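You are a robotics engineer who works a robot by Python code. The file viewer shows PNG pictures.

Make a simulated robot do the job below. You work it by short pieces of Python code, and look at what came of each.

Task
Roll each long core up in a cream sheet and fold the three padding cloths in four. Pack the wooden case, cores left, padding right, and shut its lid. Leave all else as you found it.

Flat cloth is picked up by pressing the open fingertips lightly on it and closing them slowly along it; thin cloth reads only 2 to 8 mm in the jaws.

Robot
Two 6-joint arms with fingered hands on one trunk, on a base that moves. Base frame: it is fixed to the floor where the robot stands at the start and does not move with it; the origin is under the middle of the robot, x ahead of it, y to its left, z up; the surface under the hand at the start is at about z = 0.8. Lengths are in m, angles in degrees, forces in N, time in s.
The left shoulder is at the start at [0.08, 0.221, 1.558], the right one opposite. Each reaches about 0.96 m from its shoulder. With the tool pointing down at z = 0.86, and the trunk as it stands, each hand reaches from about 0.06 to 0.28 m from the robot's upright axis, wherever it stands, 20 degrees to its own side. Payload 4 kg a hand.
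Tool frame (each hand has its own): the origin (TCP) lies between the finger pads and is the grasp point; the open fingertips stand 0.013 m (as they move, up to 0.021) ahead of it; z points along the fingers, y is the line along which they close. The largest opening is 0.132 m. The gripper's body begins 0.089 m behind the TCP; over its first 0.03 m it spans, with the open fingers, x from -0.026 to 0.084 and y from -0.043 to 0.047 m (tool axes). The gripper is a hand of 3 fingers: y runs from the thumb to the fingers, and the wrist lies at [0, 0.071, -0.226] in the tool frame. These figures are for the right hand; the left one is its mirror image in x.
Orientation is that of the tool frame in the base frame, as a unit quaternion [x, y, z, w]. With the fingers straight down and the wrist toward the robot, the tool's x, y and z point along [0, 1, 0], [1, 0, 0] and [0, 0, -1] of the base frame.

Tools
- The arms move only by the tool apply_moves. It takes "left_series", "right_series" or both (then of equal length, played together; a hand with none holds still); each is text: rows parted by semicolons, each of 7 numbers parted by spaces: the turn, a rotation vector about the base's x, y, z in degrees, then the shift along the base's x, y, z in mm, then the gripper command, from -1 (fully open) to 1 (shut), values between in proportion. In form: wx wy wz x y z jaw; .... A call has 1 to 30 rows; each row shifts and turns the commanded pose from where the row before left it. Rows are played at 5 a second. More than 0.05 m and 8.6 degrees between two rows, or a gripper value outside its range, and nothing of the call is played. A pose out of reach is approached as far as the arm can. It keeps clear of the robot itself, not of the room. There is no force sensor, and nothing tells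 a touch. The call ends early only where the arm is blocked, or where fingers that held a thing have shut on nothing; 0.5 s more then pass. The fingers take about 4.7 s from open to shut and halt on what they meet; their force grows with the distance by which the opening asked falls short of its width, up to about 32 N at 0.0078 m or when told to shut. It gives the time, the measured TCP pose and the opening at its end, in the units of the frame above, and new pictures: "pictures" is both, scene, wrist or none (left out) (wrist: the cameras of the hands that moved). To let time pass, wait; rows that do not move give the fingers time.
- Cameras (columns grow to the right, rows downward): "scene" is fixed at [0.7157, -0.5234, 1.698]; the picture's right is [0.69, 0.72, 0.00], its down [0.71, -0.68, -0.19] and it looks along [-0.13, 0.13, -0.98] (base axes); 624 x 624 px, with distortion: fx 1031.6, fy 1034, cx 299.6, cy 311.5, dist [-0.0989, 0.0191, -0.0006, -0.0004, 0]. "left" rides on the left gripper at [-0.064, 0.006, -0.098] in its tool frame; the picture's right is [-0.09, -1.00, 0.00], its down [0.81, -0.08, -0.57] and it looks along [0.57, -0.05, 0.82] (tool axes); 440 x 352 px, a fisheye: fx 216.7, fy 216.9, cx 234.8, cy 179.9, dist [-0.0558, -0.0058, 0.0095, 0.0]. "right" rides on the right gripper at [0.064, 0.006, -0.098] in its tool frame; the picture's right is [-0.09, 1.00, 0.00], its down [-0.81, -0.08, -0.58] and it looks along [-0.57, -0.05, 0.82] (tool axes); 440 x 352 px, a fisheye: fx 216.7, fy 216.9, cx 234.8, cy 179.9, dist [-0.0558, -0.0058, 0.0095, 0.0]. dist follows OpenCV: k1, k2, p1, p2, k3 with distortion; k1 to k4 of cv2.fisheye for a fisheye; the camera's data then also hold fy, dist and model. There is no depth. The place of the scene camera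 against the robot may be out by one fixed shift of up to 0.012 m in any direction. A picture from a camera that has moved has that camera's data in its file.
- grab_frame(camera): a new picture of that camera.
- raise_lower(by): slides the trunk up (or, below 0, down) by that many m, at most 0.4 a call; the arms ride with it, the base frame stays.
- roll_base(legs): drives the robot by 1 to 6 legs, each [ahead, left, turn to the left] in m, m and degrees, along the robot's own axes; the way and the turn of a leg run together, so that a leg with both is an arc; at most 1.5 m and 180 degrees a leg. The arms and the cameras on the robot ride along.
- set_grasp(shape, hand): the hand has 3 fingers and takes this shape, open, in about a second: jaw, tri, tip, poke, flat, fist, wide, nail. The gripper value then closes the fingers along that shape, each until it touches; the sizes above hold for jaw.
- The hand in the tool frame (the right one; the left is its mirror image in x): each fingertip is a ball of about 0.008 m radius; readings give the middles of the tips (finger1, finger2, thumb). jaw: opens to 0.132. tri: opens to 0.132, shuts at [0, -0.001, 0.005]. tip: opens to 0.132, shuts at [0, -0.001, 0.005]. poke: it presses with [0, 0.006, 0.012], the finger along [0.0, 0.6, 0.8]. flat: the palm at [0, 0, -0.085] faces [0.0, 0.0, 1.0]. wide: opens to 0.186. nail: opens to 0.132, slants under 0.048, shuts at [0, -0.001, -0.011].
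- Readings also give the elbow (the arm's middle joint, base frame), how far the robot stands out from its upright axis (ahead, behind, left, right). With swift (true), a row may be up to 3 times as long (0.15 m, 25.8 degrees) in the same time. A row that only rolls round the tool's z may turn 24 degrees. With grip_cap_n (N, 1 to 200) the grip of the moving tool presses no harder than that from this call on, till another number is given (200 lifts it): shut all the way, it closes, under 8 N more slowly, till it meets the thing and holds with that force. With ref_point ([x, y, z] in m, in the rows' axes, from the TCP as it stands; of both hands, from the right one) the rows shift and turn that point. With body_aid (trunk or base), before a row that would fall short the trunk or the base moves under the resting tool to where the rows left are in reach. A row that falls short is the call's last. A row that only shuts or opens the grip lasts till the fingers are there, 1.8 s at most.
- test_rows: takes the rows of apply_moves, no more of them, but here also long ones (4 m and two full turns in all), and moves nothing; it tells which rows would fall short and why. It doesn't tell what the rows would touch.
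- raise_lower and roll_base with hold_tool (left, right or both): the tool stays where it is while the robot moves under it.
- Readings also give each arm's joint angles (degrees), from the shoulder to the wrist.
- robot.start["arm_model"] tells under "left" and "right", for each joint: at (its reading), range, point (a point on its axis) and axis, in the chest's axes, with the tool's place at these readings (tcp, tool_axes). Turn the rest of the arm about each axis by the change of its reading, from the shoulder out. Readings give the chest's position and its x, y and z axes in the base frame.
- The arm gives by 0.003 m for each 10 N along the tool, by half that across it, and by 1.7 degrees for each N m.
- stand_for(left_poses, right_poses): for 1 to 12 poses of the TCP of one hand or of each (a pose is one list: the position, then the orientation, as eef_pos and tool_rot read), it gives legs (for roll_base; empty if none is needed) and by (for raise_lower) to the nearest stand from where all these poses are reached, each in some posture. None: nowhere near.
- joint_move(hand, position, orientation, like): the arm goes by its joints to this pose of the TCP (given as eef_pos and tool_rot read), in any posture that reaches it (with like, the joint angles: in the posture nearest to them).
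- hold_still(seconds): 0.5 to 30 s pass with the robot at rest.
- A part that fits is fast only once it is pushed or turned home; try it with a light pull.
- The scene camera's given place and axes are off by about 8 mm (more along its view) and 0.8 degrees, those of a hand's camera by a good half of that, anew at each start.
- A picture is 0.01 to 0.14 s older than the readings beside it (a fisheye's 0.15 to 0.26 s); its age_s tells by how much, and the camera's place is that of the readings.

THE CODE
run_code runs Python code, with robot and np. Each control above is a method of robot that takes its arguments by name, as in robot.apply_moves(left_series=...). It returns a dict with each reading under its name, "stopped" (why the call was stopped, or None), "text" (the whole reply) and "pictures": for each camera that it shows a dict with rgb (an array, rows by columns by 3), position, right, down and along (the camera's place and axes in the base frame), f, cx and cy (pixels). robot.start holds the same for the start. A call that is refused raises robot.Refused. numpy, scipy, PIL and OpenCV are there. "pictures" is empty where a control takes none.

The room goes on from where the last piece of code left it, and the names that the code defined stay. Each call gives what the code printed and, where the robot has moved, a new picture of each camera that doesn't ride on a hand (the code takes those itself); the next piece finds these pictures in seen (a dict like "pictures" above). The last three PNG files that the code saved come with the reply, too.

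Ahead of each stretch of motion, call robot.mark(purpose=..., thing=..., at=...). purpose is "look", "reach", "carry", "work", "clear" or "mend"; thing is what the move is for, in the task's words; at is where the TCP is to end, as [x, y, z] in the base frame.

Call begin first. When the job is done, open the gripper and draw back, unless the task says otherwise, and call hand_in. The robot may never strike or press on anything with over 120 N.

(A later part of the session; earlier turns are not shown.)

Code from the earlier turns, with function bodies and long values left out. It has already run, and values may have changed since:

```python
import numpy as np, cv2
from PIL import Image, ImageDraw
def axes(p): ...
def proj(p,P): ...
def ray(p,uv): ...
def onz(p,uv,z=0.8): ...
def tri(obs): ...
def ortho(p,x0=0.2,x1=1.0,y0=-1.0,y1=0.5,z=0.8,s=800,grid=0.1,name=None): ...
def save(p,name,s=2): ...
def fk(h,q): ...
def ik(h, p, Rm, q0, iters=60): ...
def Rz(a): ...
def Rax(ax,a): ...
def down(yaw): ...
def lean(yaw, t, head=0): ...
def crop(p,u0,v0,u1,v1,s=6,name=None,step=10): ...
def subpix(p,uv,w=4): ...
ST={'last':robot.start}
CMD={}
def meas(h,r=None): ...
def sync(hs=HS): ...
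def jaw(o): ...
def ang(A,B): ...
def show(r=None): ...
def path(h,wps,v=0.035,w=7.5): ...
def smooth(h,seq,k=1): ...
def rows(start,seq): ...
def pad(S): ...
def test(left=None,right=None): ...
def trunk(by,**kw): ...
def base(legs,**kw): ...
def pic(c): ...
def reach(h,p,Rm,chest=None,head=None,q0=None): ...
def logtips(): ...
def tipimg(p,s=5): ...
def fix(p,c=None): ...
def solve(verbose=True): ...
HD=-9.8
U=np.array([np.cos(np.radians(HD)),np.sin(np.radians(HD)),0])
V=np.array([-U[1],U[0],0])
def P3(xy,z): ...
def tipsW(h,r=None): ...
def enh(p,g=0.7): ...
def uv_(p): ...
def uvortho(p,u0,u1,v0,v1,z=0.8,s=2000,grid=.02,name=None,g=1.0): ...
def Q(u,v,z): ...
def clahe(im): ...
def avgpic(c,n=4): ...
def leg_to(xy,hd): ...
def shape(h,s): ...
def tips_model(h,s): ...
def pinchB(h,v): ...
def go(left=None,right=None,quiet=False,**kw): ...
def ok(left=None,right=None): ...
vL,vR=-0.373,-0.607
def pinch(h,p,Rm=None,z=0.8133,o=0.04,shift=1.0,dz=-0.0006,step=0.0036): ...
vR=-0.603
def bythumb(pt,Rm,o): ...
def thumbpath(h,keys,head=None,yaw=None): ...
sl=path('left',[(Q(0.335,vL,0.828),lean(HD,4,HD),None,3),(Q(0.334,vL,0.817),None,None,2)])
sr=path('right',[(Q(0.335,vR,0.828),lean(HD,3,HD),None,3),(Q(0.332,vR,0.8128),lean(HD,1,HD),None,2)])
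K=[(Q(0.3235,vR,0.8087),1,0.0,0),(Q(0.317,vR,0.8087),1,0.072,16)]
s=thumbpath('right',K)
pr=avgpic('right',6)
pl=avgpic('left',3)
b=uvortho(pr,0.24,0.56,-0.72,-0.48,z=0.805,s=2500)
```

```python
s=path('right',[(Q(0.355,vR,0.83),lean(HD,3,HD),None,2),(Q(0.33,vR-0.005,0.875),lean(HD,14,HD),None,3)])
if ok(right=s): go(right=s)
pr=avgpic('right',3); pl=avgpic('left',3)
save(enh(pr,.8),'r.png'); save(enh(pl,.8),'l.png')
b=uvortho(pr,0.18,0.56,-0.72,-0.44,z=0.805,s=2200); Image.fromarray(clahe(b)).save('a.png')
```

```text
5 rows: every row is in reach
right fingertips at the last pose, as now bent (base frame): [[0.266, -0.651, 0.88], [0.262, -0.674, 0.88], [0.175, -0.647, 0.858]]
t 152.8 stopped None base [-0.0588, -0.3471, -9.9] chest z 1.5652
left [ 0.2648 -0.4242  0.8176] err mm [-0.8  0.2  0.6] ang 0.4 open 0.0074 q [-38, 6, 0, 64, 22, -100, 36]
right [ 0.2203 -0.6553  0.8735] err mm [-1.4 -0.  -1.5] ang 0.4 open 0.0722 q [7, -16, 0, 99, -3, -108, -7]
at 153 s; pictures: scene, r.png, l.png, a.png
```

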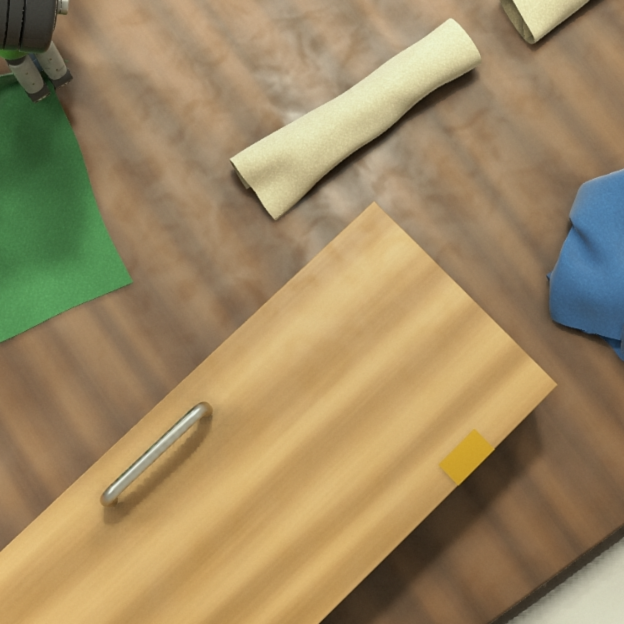

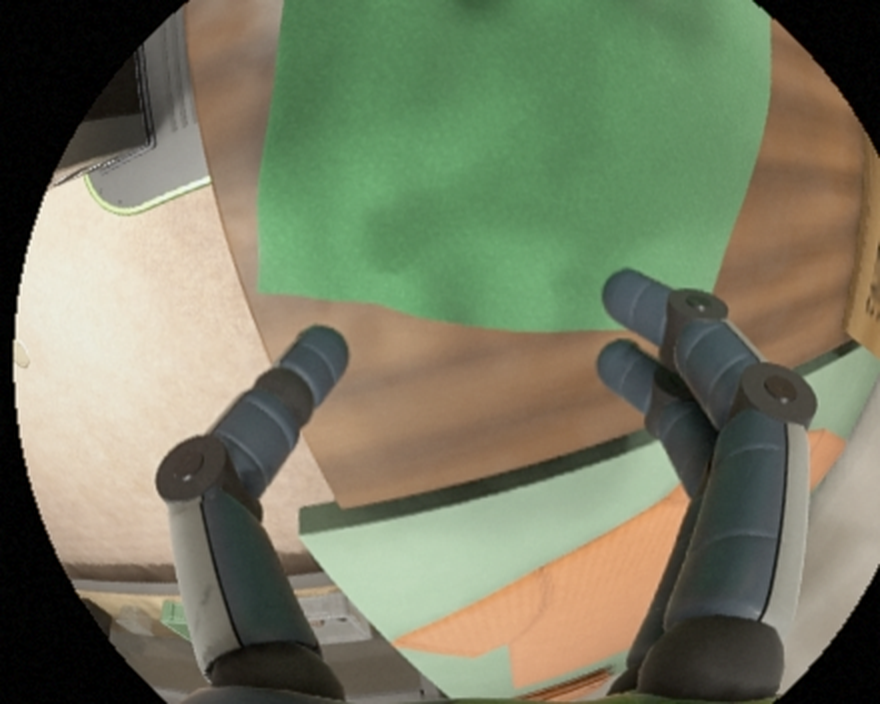

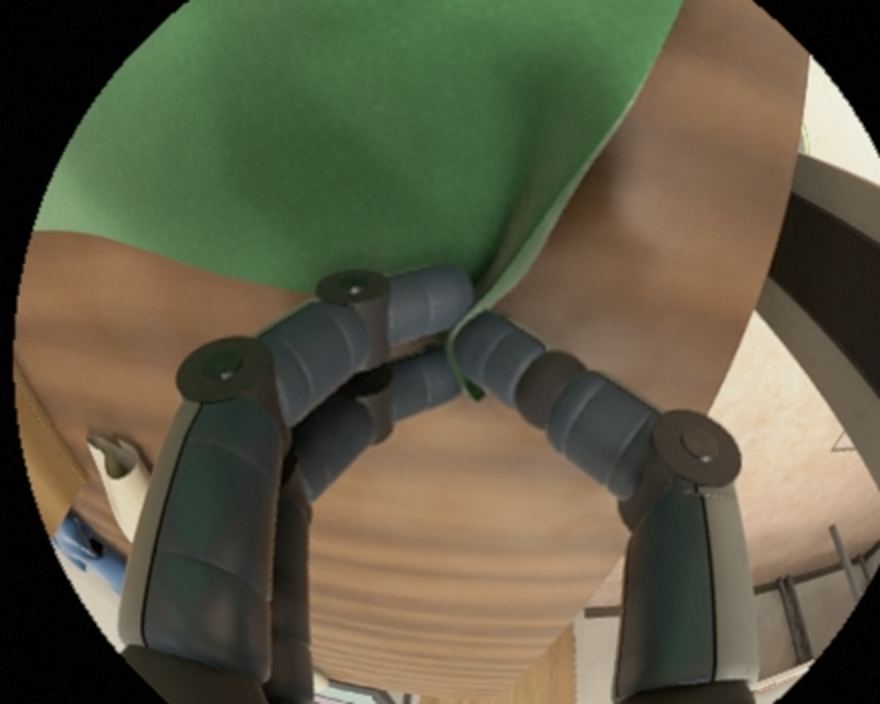

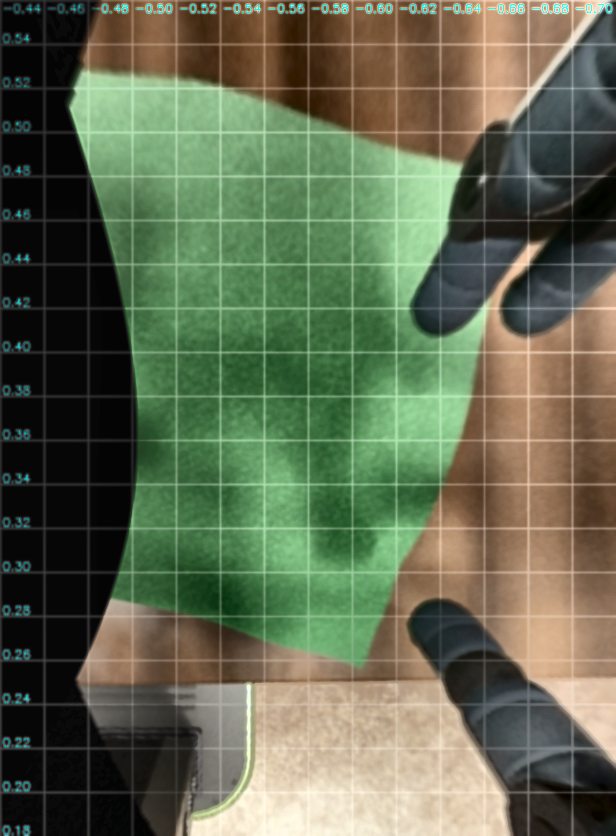

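```python
H2=HD-14
robot.mark(purpose='reach',thing='near right corner of the green cloth',at=Q(0.302,-0.5935,0.85).tolist())
pr_a=pr
s=path('right',[(Q(0.300,-0.592,0.852),lean(H2,7,H2),0.046,6)])
if ok(right=s): go(right=s)
pr=avgpic('right',3); save(enh(pr,.8),'r.png')
def gmask(p):
    x=p['rgb'].astype(int); return (x[...,1]-x[...,0]>18)&(x[...,1]-x[...,2]>12)
ims=[]
for z in (0.802,0.815,0.83):
    a=uvortho(pr_a,0.22,0.52,-0.70,-0.50,z=z,s=1900,grid=0); b=uvortho(pr,0.22,0.52,-0.70,-0.50,z=z,s=1900,grid=0)
    ma=gmask({'rgb':a});mb=gmask({'rgb':b}); ims.append(np.stack([ma*200,mb*200,ma*0+60],-1).astype(np.uint8))
Image.fromarray(np.hstack(ims)).save('a.png')
```

```text
6 rows: every row is in reach
right fingertips at the last pose, as now bent (base frame): [[0.239, -0.641, 0.852], [0.229, -0.663, 0.852], [0.154, -0.616, 0.842]]
t 154.9 stopped None base [-0.0588, -0.3471, -9.9] chest z 1.5652
left [ 0.2649 -0.4243  0.8176] err mm [-0.7  0.1  0.6] ang 0.2 open 0.0074 q [-38, 6, 0, 64, 22, -100, 36]
right [ 0.1939 -0.634   0.8507] err mm [-1.   0.4 -1.3] ang 0.2 open 0.0463 q [6, -16, 0, 94, 4, -110, 8]
at 155 s; pictures: scene, r.png, a.png
```

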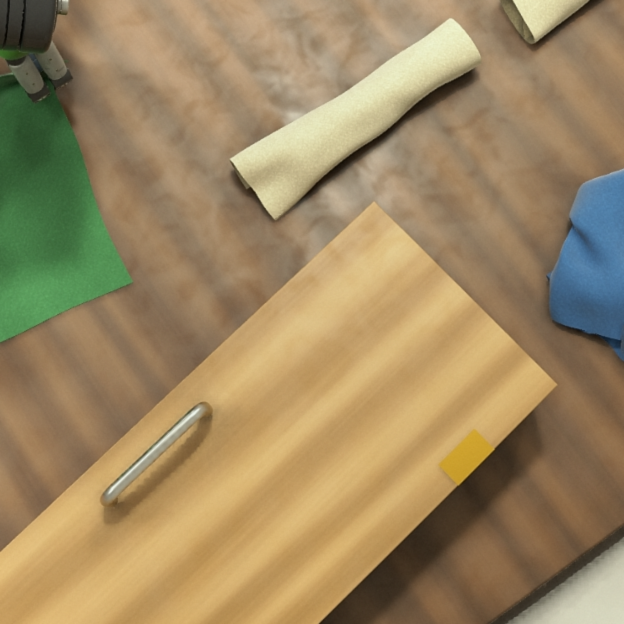

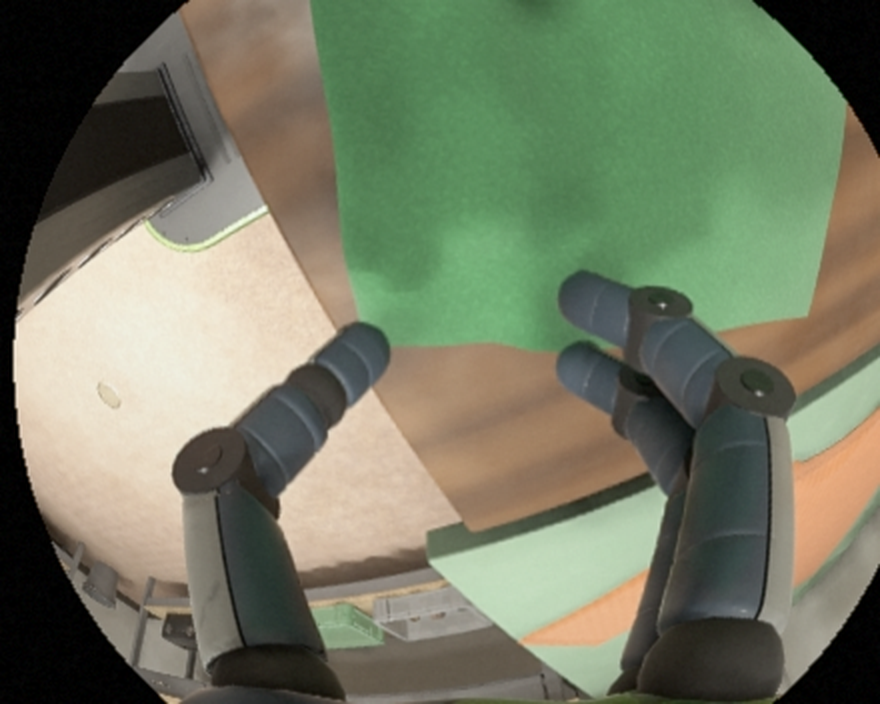

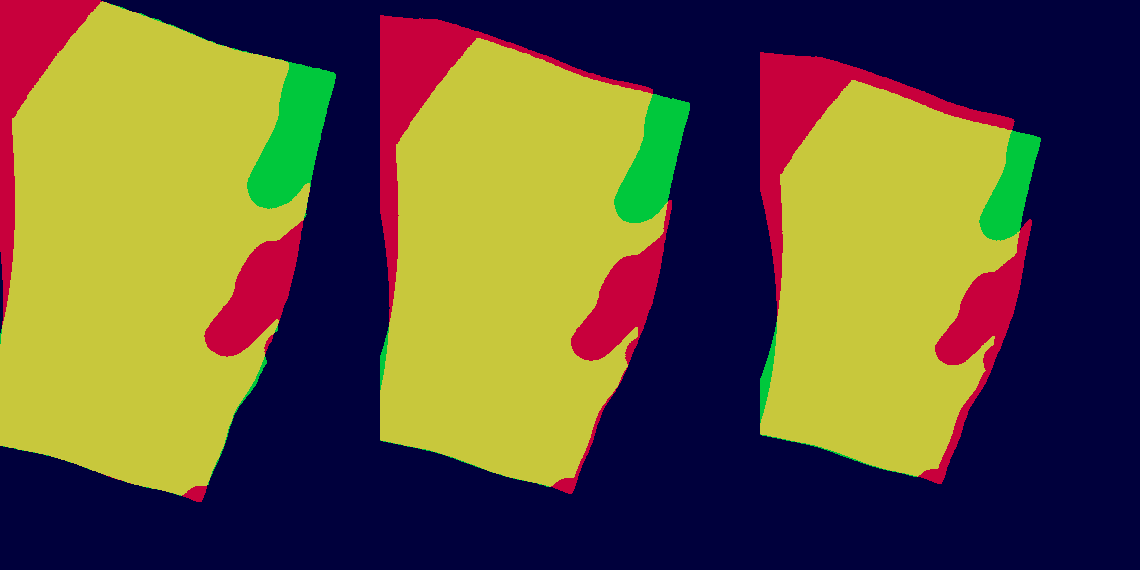

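```python
robot.mark(purpose='mend',thing='pull the green cloth flat and square',at=Q(0.555,-0.615,0.82).tolist())
Rd=lean(HD,12,HD); o=0.03
a0=Q(0.462,-0.648,0); a1=Q(0.533,-0.607,0)
s=smooth('right',path('right',[(bythumb(P3(a0,0.83),Rd,o),Rd,o,6),(bythumb(P3(a0,0.8088),Rd,o),None,None,3)]))
s0=CMD['right']; CMD['right']=list(s[-1]); s2=path('right',[(bythumb(P3(0.5*(a0+a1)+0.003*U-0.003*V,0.8088),Rd,o),None,None,4),(bythumb(P3(a1,0.8088),Rd,o),None,None,4)]); CMD['right']=s0
if ok(right=s+s2):
    go(right=s+s2); print(uv_(tipsW('right')),tipsW('right')[:,2].round(4))
    pr=avgpic('right',2); pl=avgpic('left',2); save(enh(pr,.8),'r.png'); save(enh(pl,.8),'l.png')
    b=uvortho(pr,0.22,0.6,-0.72,-0.44,z=0.803,s=2200); Image.fromarray(clahe(b)).save('a.png')
```

```text
17 rows: every row is in reach
right fingertips at the last pose, as now bent (base frame): [[0.476, -0.686, 0.819], [0.472, -0.709, 0.818], [0.413, -0.687, 0.806]]
t 158.8 stopped None base [-0.0588, -0.3471, -9.9] chest z 1.5653
left [ 0.2648 -0.4243  0.8177] err mm [-0.8  0.1  0.7] ang 0.2 open 0.0074 q [-38, 6, 0, 64, 22, -100, 36]
right [ 0.4421 -0.6934  0.8193] err mm [-1.6 -0.8  1.7] ang 0.6 open 0.0296 q [4, 30, 0, 30, -2, -88, -3]
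[[ 0.5768 -0.5968]
 [ 0.5773 -0.6203]
 [ 0.5313 -0.6078]] [0.8192 0.8181 0.8102]
at 159 s; pictures: scene, r.png, l.png, a.png
```

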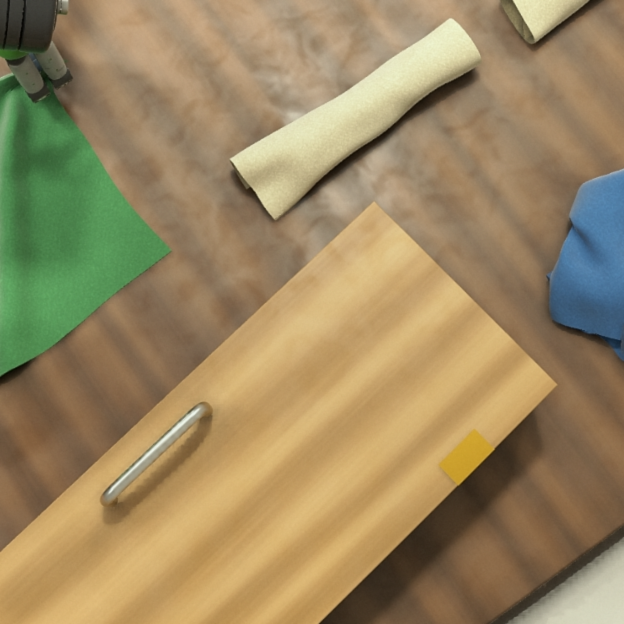

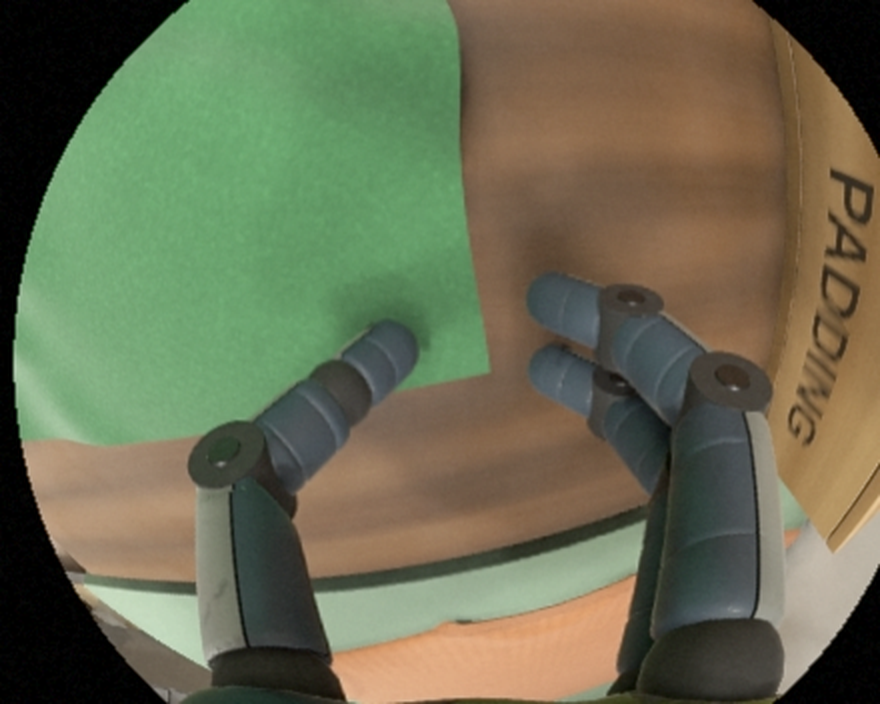

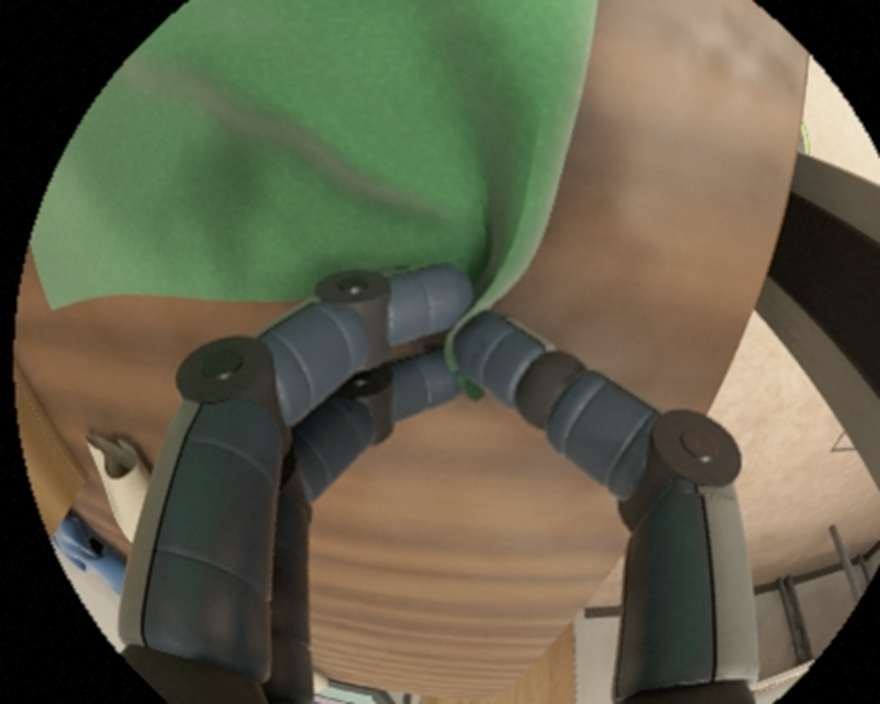

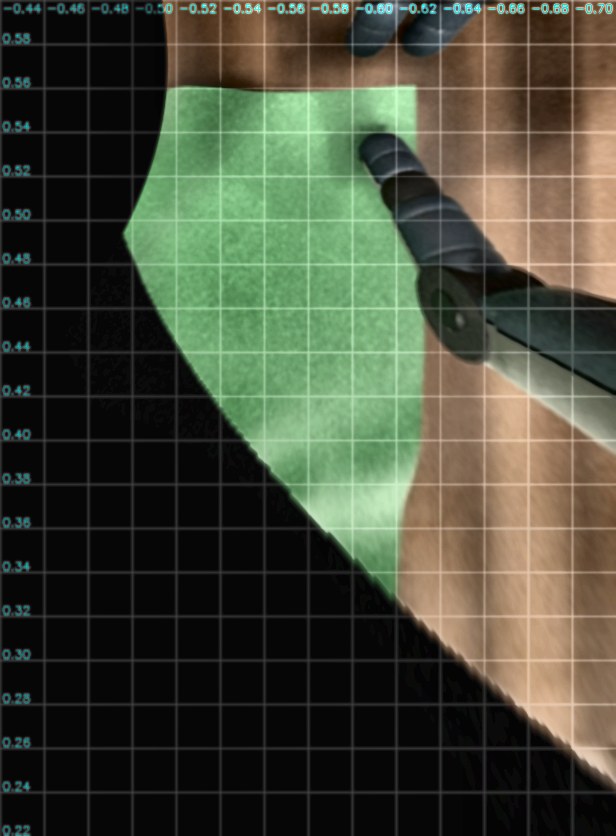

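```python
robot.mark(purpose='reach',thing='near right corner of the green cloth',at=Q(0.34,-0.595,0.87).tolist())
s=smooth('right',path('right',[(Q(0.55,-0.607,0.85),lean(HD,13,HD),None,2),(Q(0.35,-0.595,0.875),lean(HD,13,HD),0.046,7)]))
if ok(right=s):
    go(right=s)
    pr=avgpic('right',4); save(enh(pr,.8),'r.png')
    b=uvortho(pr,0.22,0.6,-0.72,-0.44,z=0.803,s=2200); Image.fromarray(clahe(b)).save('a.png')
```

```text
9 rows: every row is in reach
right fingertips at the last pose, as now bent (base frame): [[0.268, -0.638, 0.875], [0.264, -0.662, 0.875], [0.22, -0.642, 0.865]]
t 161.1 stopped None base [-0.0588, -0.3471, -9.9] chest z 1.5652
left [ 0.265  -0.4243  0.8176] err mm [-0.6  0.1  0.6] ang 0.4 open 0.0074 q [-38, 6, 0, 64, 22, -100, 36]
right [ 0.2425 -0.6458  0.8743] err mm [-1.1  0.1 -0.7] ang 0.3 open 0.0442 q [4, -13, 0, 96, -2, -110, -4]
at 161 s; pictures: scene, r.png, a.png
```

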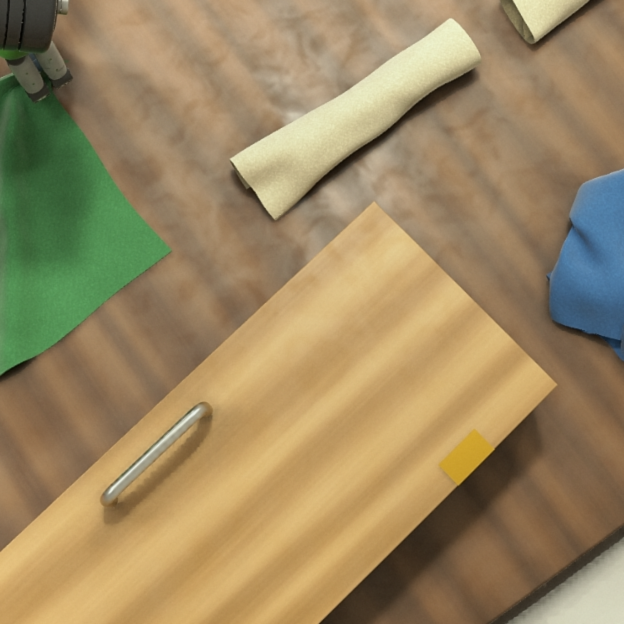

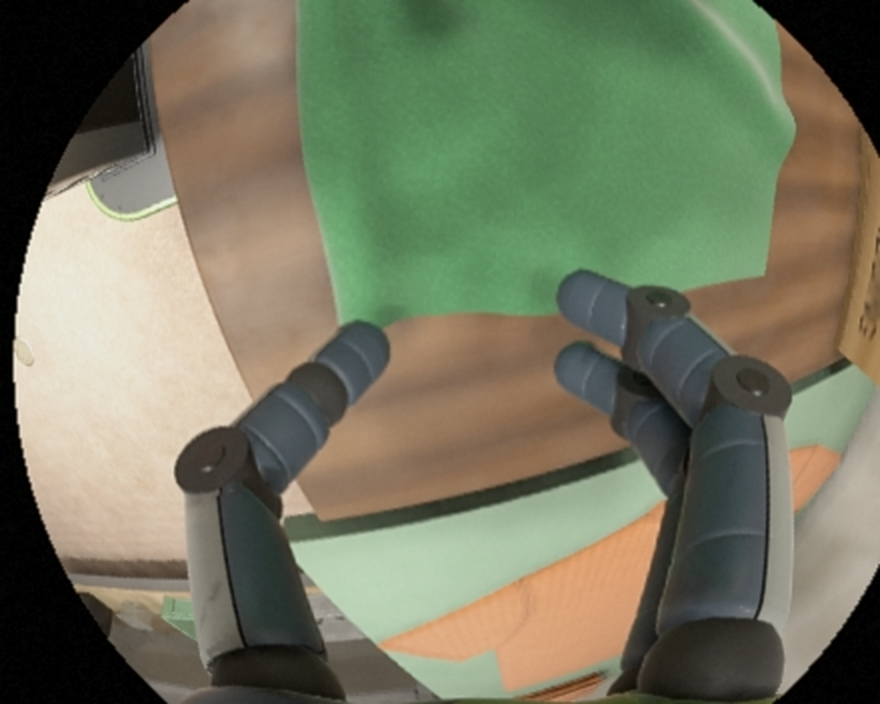

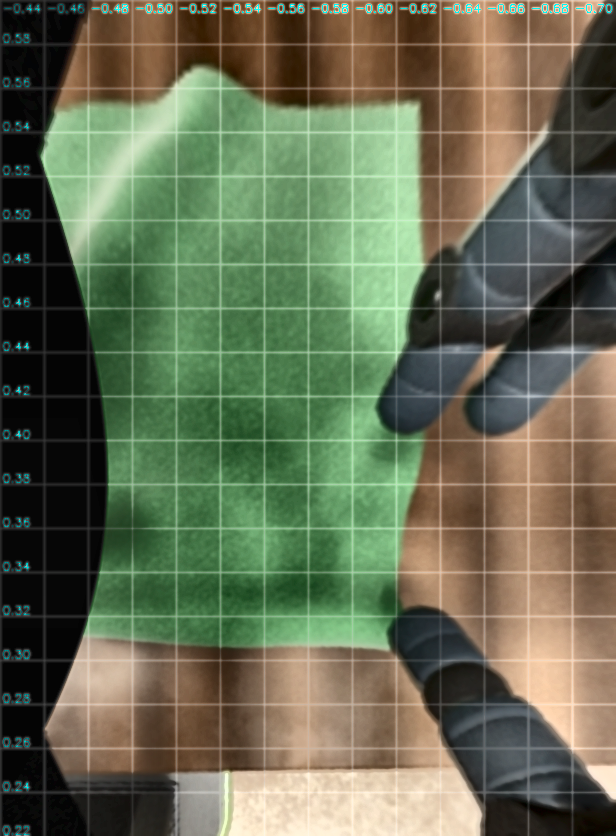

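```python
vR=-0.597
s=path('right',[(Q(0.320,vR,0.845),lean(HD,5,HD),0.034,3),(Q(0.317,vR,0.828),lean(HD,2,HD),None,2)])
if ok(right=s):
    go(right=s); print(uv_(tipsW('right')))
    pr2=avgpic('right',4); crop(enh(pr2,.8),120,0,330,240,4,'r.png')
    b=uvortho(pr2,0.26,0.42,-0.68,-0.5,z=0.803,s=3000);c=uvortho(pr2,0.26,0.42,-0.68,-0.5,z=0.815,s=3000)
    Image.fromarray(np.hstack([clahe(b),clahe(c)])).save('a.png')
```

```text
5 rows: every row is in reach
right fingertips at the last pose, as now bent (base frame): [[0.242, -0.635, 0.823], [0.238, -0.659, 0.823], [0.178, -0.636, 0.821]]
t 162.7 stopped None base [-0.0588, -0.3471, -9.9] chest z 1.5652
left [ 0.2649 -0.4243  0.8177] err mm [-0.7  0.1  0.7] ang 0.2 open 0.0074 q [-38, 6, 0, 64, 22, -100, 36]
right [ 0.2095 -0.6421  0.8281] err mm [-1.3  0.1  0.1] ang 0.3 open 0.0343 q [4, -9, 0, 82, -3, -112, -4]
[[ 0.3406 -0.5845]
 [ 0.3416 -0.6094]
 [ 0.2896 -0.5971]]
at 163 s; pictures: scene, r.png, a.png
```

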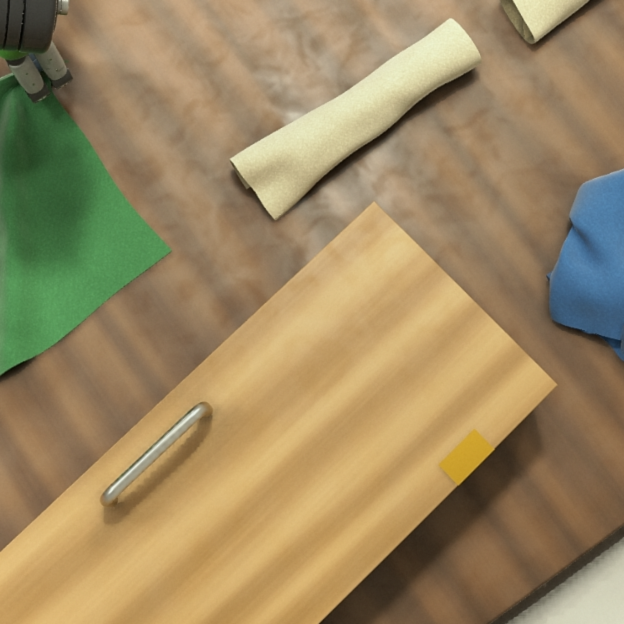

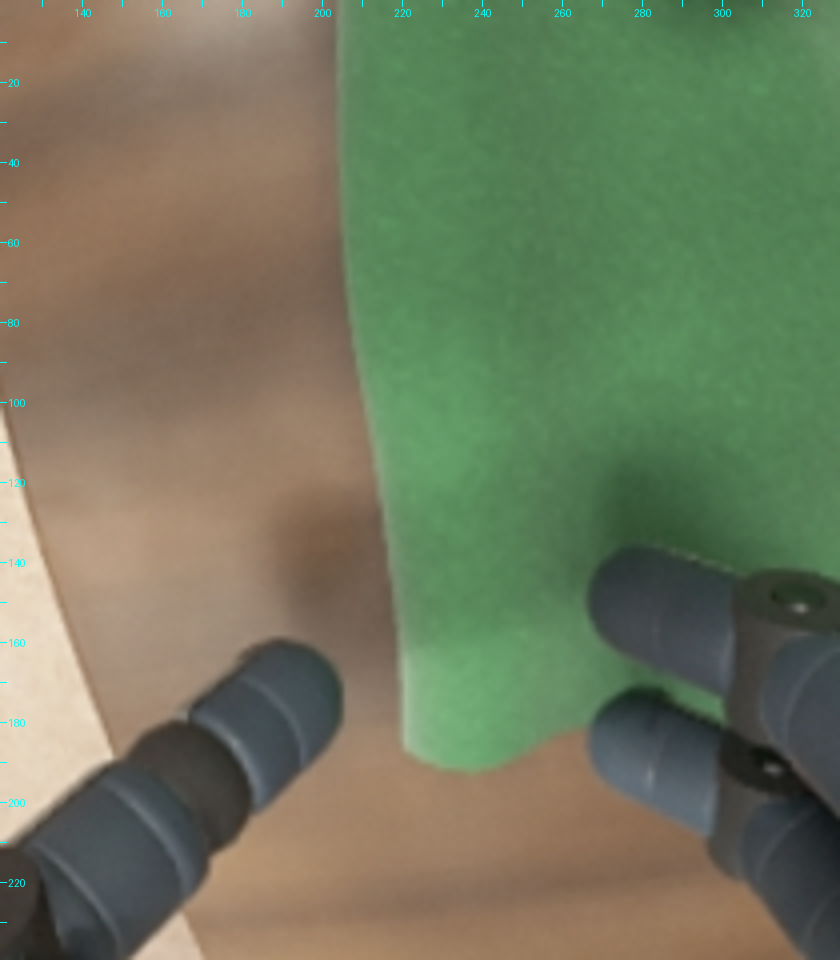

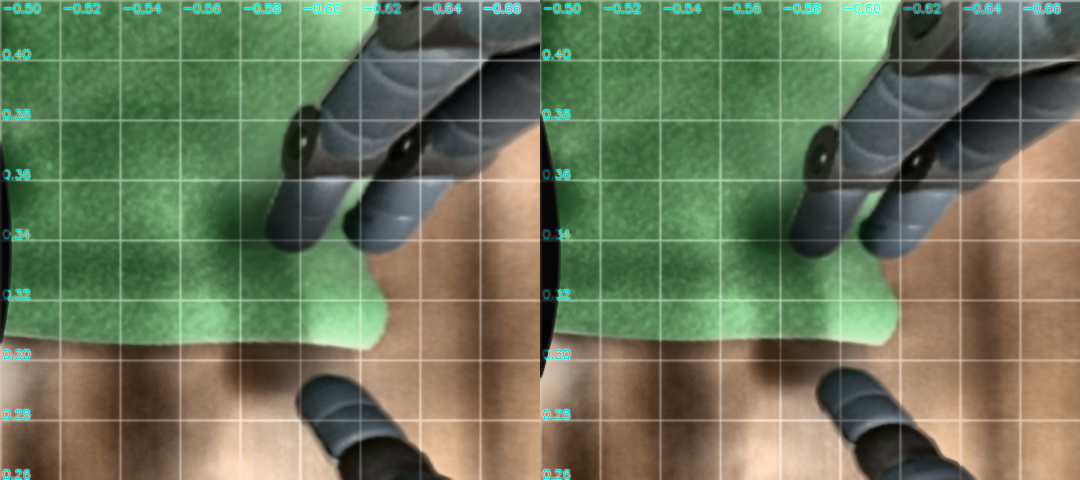

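```python
robot.mark(purpose='work',thing='fold the green padding cloth in half',at=Q(0.345,vR,0.86).tolist())
go(right=pinch('right',Q(0.321,vR,0),lean(HD,1.5,HD),o=0.034,z=0.8145,dz=0,shift=0.8)); logtips()
sl=path('left',[(Q(0.335,vL,0.828),None,None,2),(Q(0.35,vL+0.002,0.865),lean(HD,10,HD),None,3)])
sr=path('right',[(Q(0.335,vR,0.828),lean(HD,3,HD),None,2),(Q(0.35,vR-0.002,0.865),lean(HD,12,HD),None,3)])
if ok(sl,sr):
    go(sl,sr); logtips()
    pl=pic('left');pr=pic('right'); save(enh(pl,.85),'l.png'); save(enh(pr,.85),'r.png')
```

```text
t 165.8 stopped None base [-0.0588, -0.3471, -9.9] chest z 1.5653
left [ 0.2649 -0.4243  0.8176] err mm [-0.7  0.1  0.6] ang 0.2 open 0.0074 q [-38, 6, 0, 64, 22, -100, 36]
right [ 0.2262 -0.6444  0.814 ] err mm [-1.1  0.7 -0.5] ang 0.3 open 0.0094 q [4, -5, 0, 76, -3, -109, -4]
left 0.0074 [[-0.0118, 0.0073, 0.0022], [0.0122, 0.0064, 0.0037], [0.0003, -0.0058, 0.0016]]
right 0.0094 [[0.0122, 0.0074, 0.0031], [-0.0121, 0.007, 0.003], [-0.0001, -0.0068, -0.0003]]
5 rows: every row is in reach
left fingertips at the last pose, as now bent (base frame): [[0.286, -0.438, 0.864], [0.289, -0.414, 0.864], [0.275, -0.424, 0.864]]
right fingertips at the last pose, as now bent (base frame): [[0.251, -0.638, 0.863], [0.247, -0.662, 0.863], [0.236, -0.648, 0.863]]
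t 167.4 stopped None base [-0.0588, -0.3471, -9.9] chest z 1.5652
left [ 0.2806 -0.4251  0.8656] err mm [-1.1  0.1  0.6] ang 0.3 open 0.0074 q [-39, 2, 0, 79, 19, -105, 40]
right [ 0.2425 -0.6489  0.8645] err mm [-0.4  0.9 -0.5] ang 0.3 open 0.0094 q [5, -12, 0, 93, -2, -109, -5]
left 0.0074 [[-0.0118, 0.0073, 0.0022], [0.0122, 0.0064, 0.0037], [0.0003, -0.0058, 0.0016]]
right 0.0094 [[0.0122, 0.0074, 0.0031], [-0.0121, 0.007, 0.003], [-0.0001, -0.0068, -0.0003]]
at 167 s; pictures: scene, l.png, r.png
```

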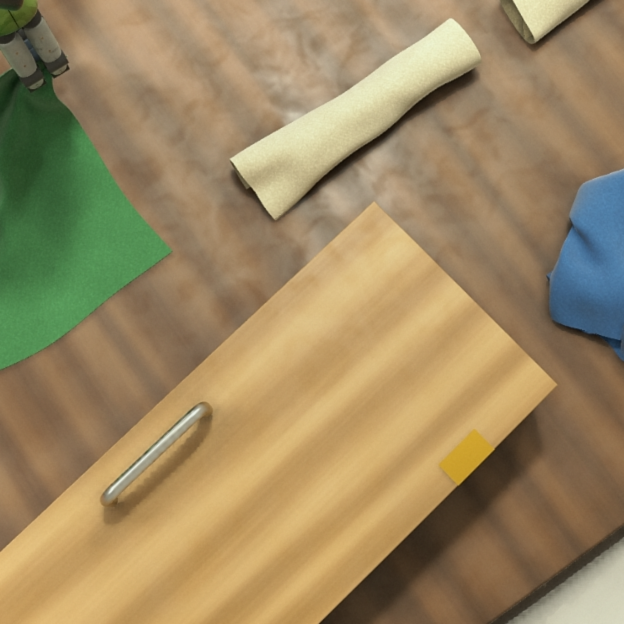

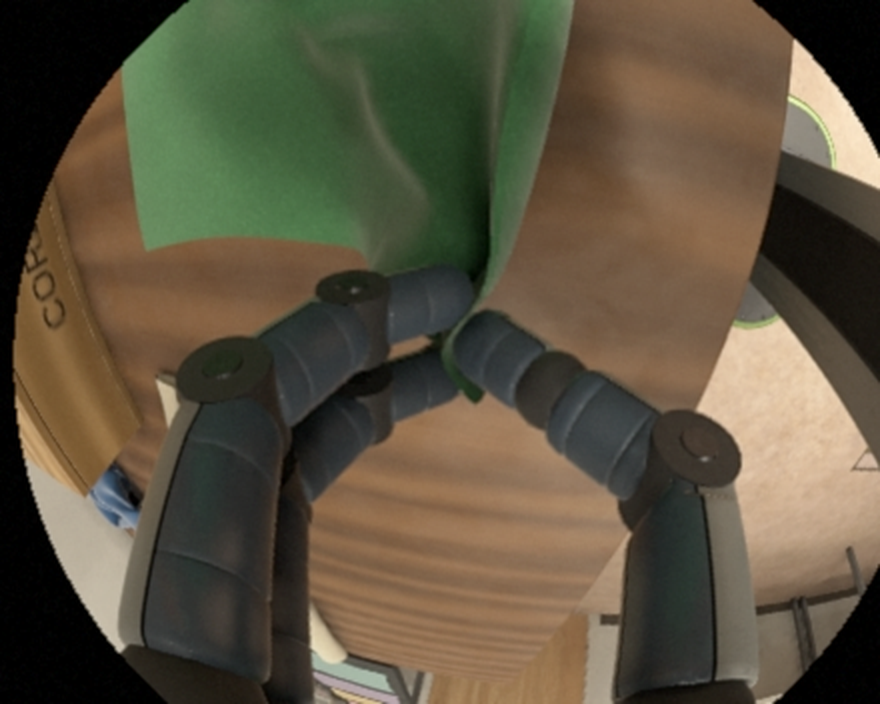

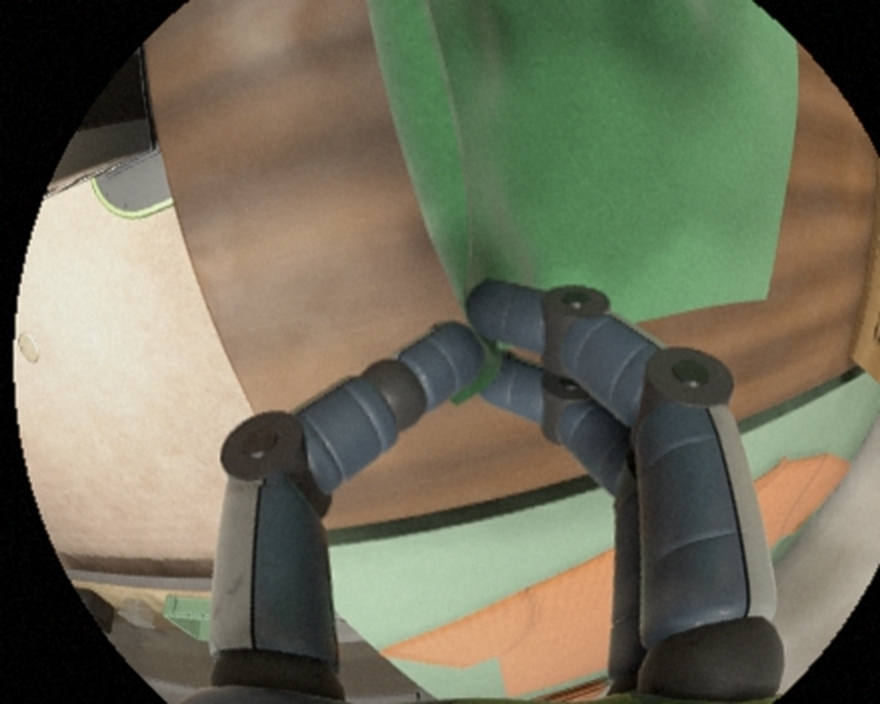

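```python
vL,vR=-0.371,-0.604
sl=path('left',[(Q(0.38,vL,0.882),lean(HD,13,HD),None,2),(Q(0.42,vL,0.882),None,None,2)])
sr=path('right',[(Q(0.38,vR,0.882),lean(HD,16,HD),None,2),(Q(0.42,vR,0.882),None,None,2)])
if ok(sl,sr):
    go(sl,sr)
    pl=avgpic('left',2);pr=avgpic('right',2); save(enh(pl,.85),'l.png'); save(enh(pr,.85),'r.png')
    a=uvortho(pl,0.34,0.6,-0.52,-0.30,z=0.802,s=2500);b=uvortho(pr,0.34,0.6,-0.69,-0.47,z=0.802,s=2500)
    Image.fromarray(np.hstack([clahe(a),clahe(b)])).save('a.png')
```

```text
4 rows: every row is in reach
left fingertips at the last pose, as now bent (base frame): [[0.355, -0.45, 0.881], [0.358, -0.426, 0.881], [0.344, -0.436, 0.88]]
right fingertips at the last pose, as now bent (base frame): [[0.319, -0.655, 0.881], [0.315, -0.679, 0.881], [0.304, -0.665, 0.88]]
t 168.8 stopped None base [-0.0588, -0.3471, -9.9] chest z 1.5652
left [ 0.3495 -0.4369  0.8825] err mm [-1.2  0.2  0.5] ang 0.4 open 0.0074 q [-34, 8, 0, 74, 15, -105, 35]
right [ 0.31   -0.6657  0.8816] err mm [-1.1  1.  -0.4] ang 0.3 open 0.0094 q [5, -5, 0, 89, -2, -109, -5]
at 169 s; pictures: scene, l.png, r.png, a.png
```

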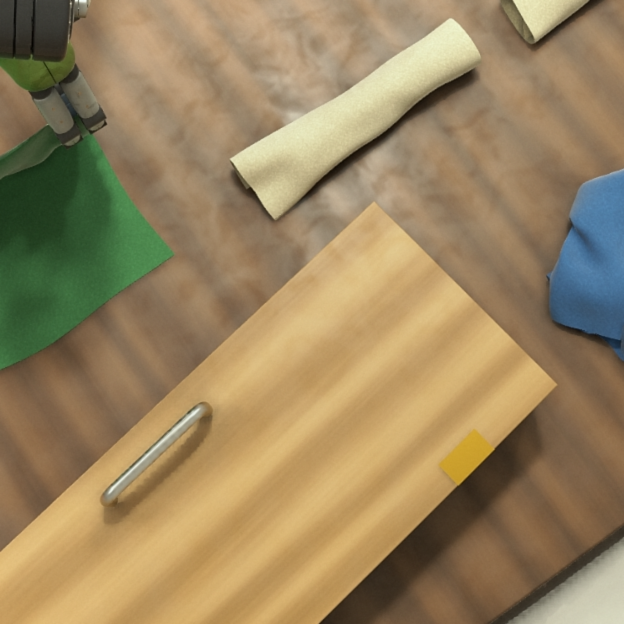

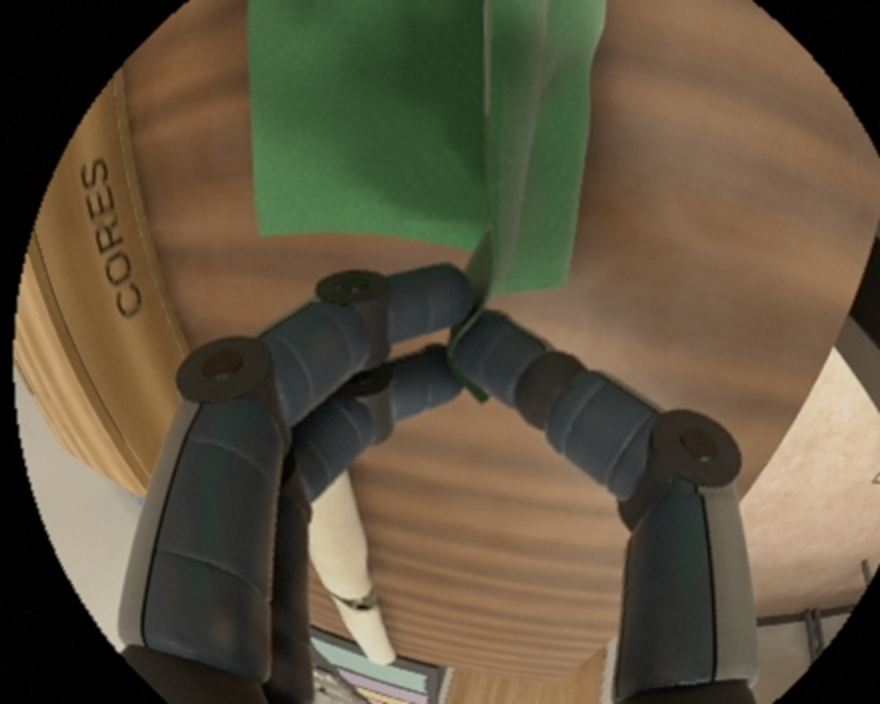

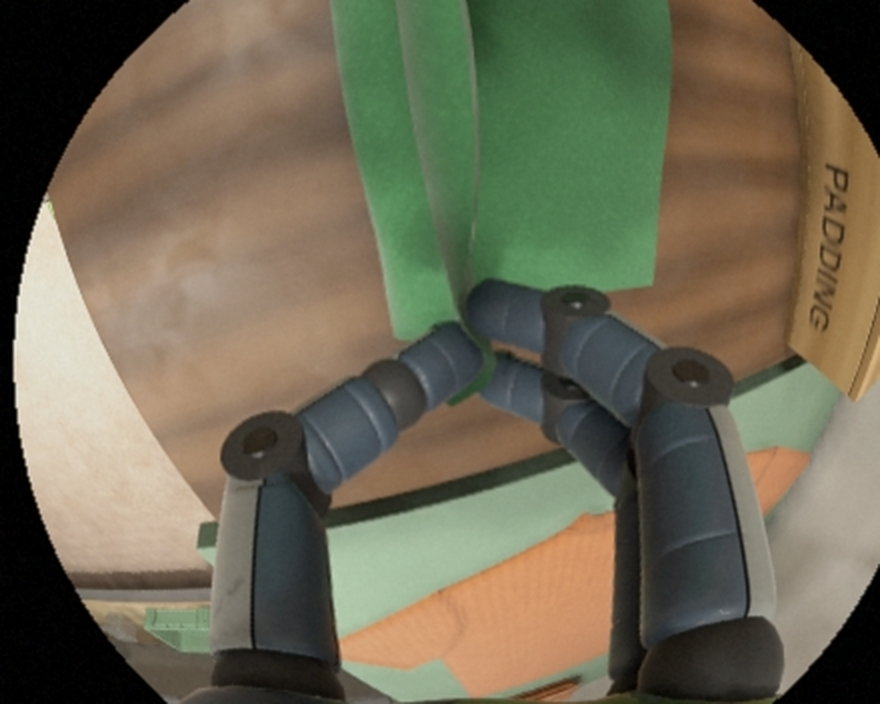

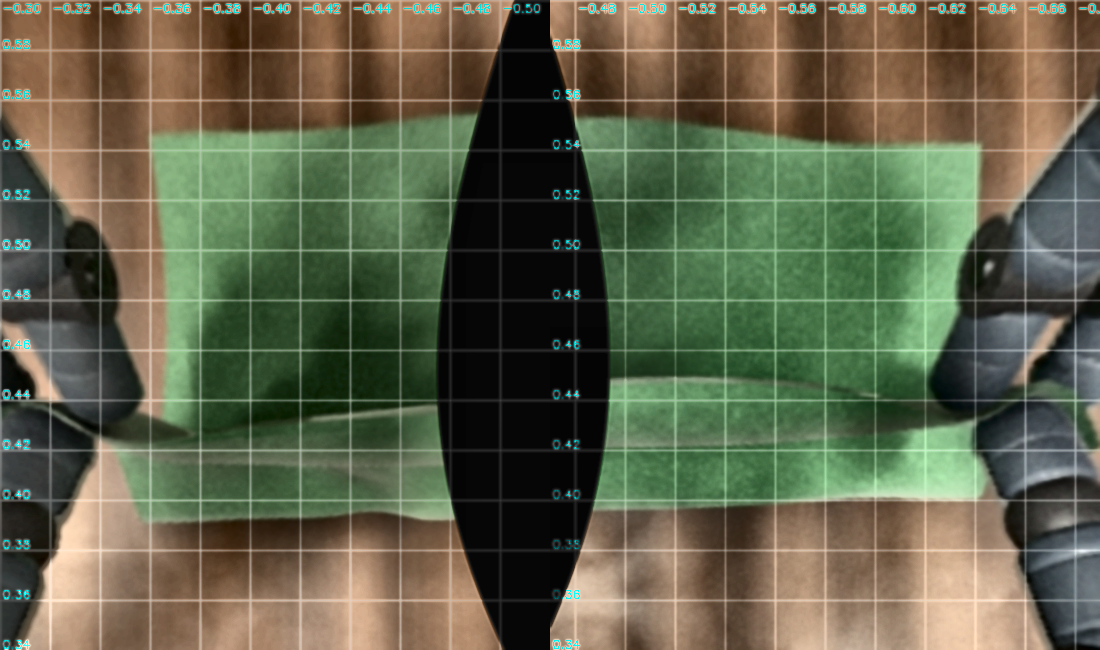

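```python
vL,vR=-0.382,-0.617
robot.mark(purpose='work',thing='fold the green padding cloth in half',at=Q(0.5,vL,0.826).tolist())
W=[(0.462,0.866,12,2),(0.488,0.843,9,2),(0.499,0.826,7,2)]
sl=path('left',[(Q(u+0.001,vL,z),lean(HD,t,HD),None,n) for u,z,t,n in W]); sr=path('right',[(Q(u-0.001,vR,z),lean(HD,t,HD),None,n) for u,z,t,n in W])
if ok(sl,sr):
    go(sl,sr)
    pl=avgpic('left',2);pr=avgpic('right',2); save(enh(pl,.85),'l.png'); save(enh(pr,.85),'r.png')
    a=uvortho(pl,0.34,0.6,-0.52,-0.30,z=0.802,s=2500);b=uvortho(pr,0.34,0.6,-0.69,-0.47,z=0.802,s=2500)
    Image.fromarray(np.hstack([clahe(a),clahe(b)])).save('a.png')
```

```text
6 rows: left hand would fall short: row 6 (row 6: the arm is stretched; short by 0.006 m and 1.0 degrees; the last pose is in reach with the trunk moved by -0.1 m; with body_aid the robot looks for a place from which the rows are in reach)
left fingertips at the last pose, as now bent (base frame): [[0.431, -0.474, 0.824], [0.435, -0.45, 0.824], [0.42, -0.46, 0.826]]
right fingertips at the last pose, as now bent (base frame): [[0.394, -0.681, 0.823], [0.39, -0.705, 0.823], [0.379, -0.691, 0.825]]
at 169 s; pictures: scene
```

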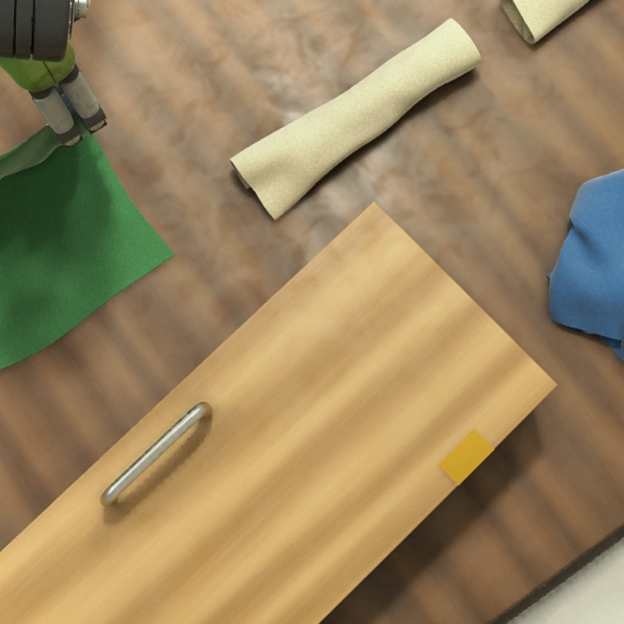

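```python
sl=path('left',[(Q(u+0.001,vL,z),lean(HD,14,HD-20),None,n) for u,z,t,n in W]); sr=path('right',[(Q(u-0.001,vR,z),lean(HD,t,HD),None,n) for u,z,t,n in W])
if ok(sl,sr):
    go(sl,sr)
    pl=avgpic('left',2);pr=avgpic('right',2); save(enh(pl,.85),'l.png'); save(enh(pr,.85),'r.png')
    a=uvortho(pl,0.34,0.6,-0.52,-0.30,z=0.802,s=2500);b=uvortho(pr,0.34,0.6,-0.69,-0.47,z=0.802,s=2500)
    Image.fromarray(np.hstack([clahe(a),clahe(b)])).save('a.png')
```

```text
6 rows: every row is in reach
left fingertips at the last pose, as now bent (base frame): [[0.431, -0.474, 0.826], [0.435, -0.451, 0.824], [0.42, -0.46, 0.825]]
right fingertips at the last pose, as now bent (base frame): [[0.394, -0.681, 0.823], [0.39, -0.705, 0.823], [0.379, -0.691, 0.825]]
t 170.8 stopped None base [-0.0588, -0.3471, -9.9] chest z 1.5653
left [ 0.4262 -0.4614  0.8267] err mm [-1.5  0.1  0.7] ang 0.2 open 0.0074 q [-28, 26, 0, 38, 16, -87, 22]
right [ 0.3846 -0.6917  0.8251] err mm [-1.1  1.1 -0.9] ang 0.1 open 0.0094 q [5, 18, 0, 50, -3, -101, -5]
at 171 s; pictures: scene, l.png, r.png, a.png
```

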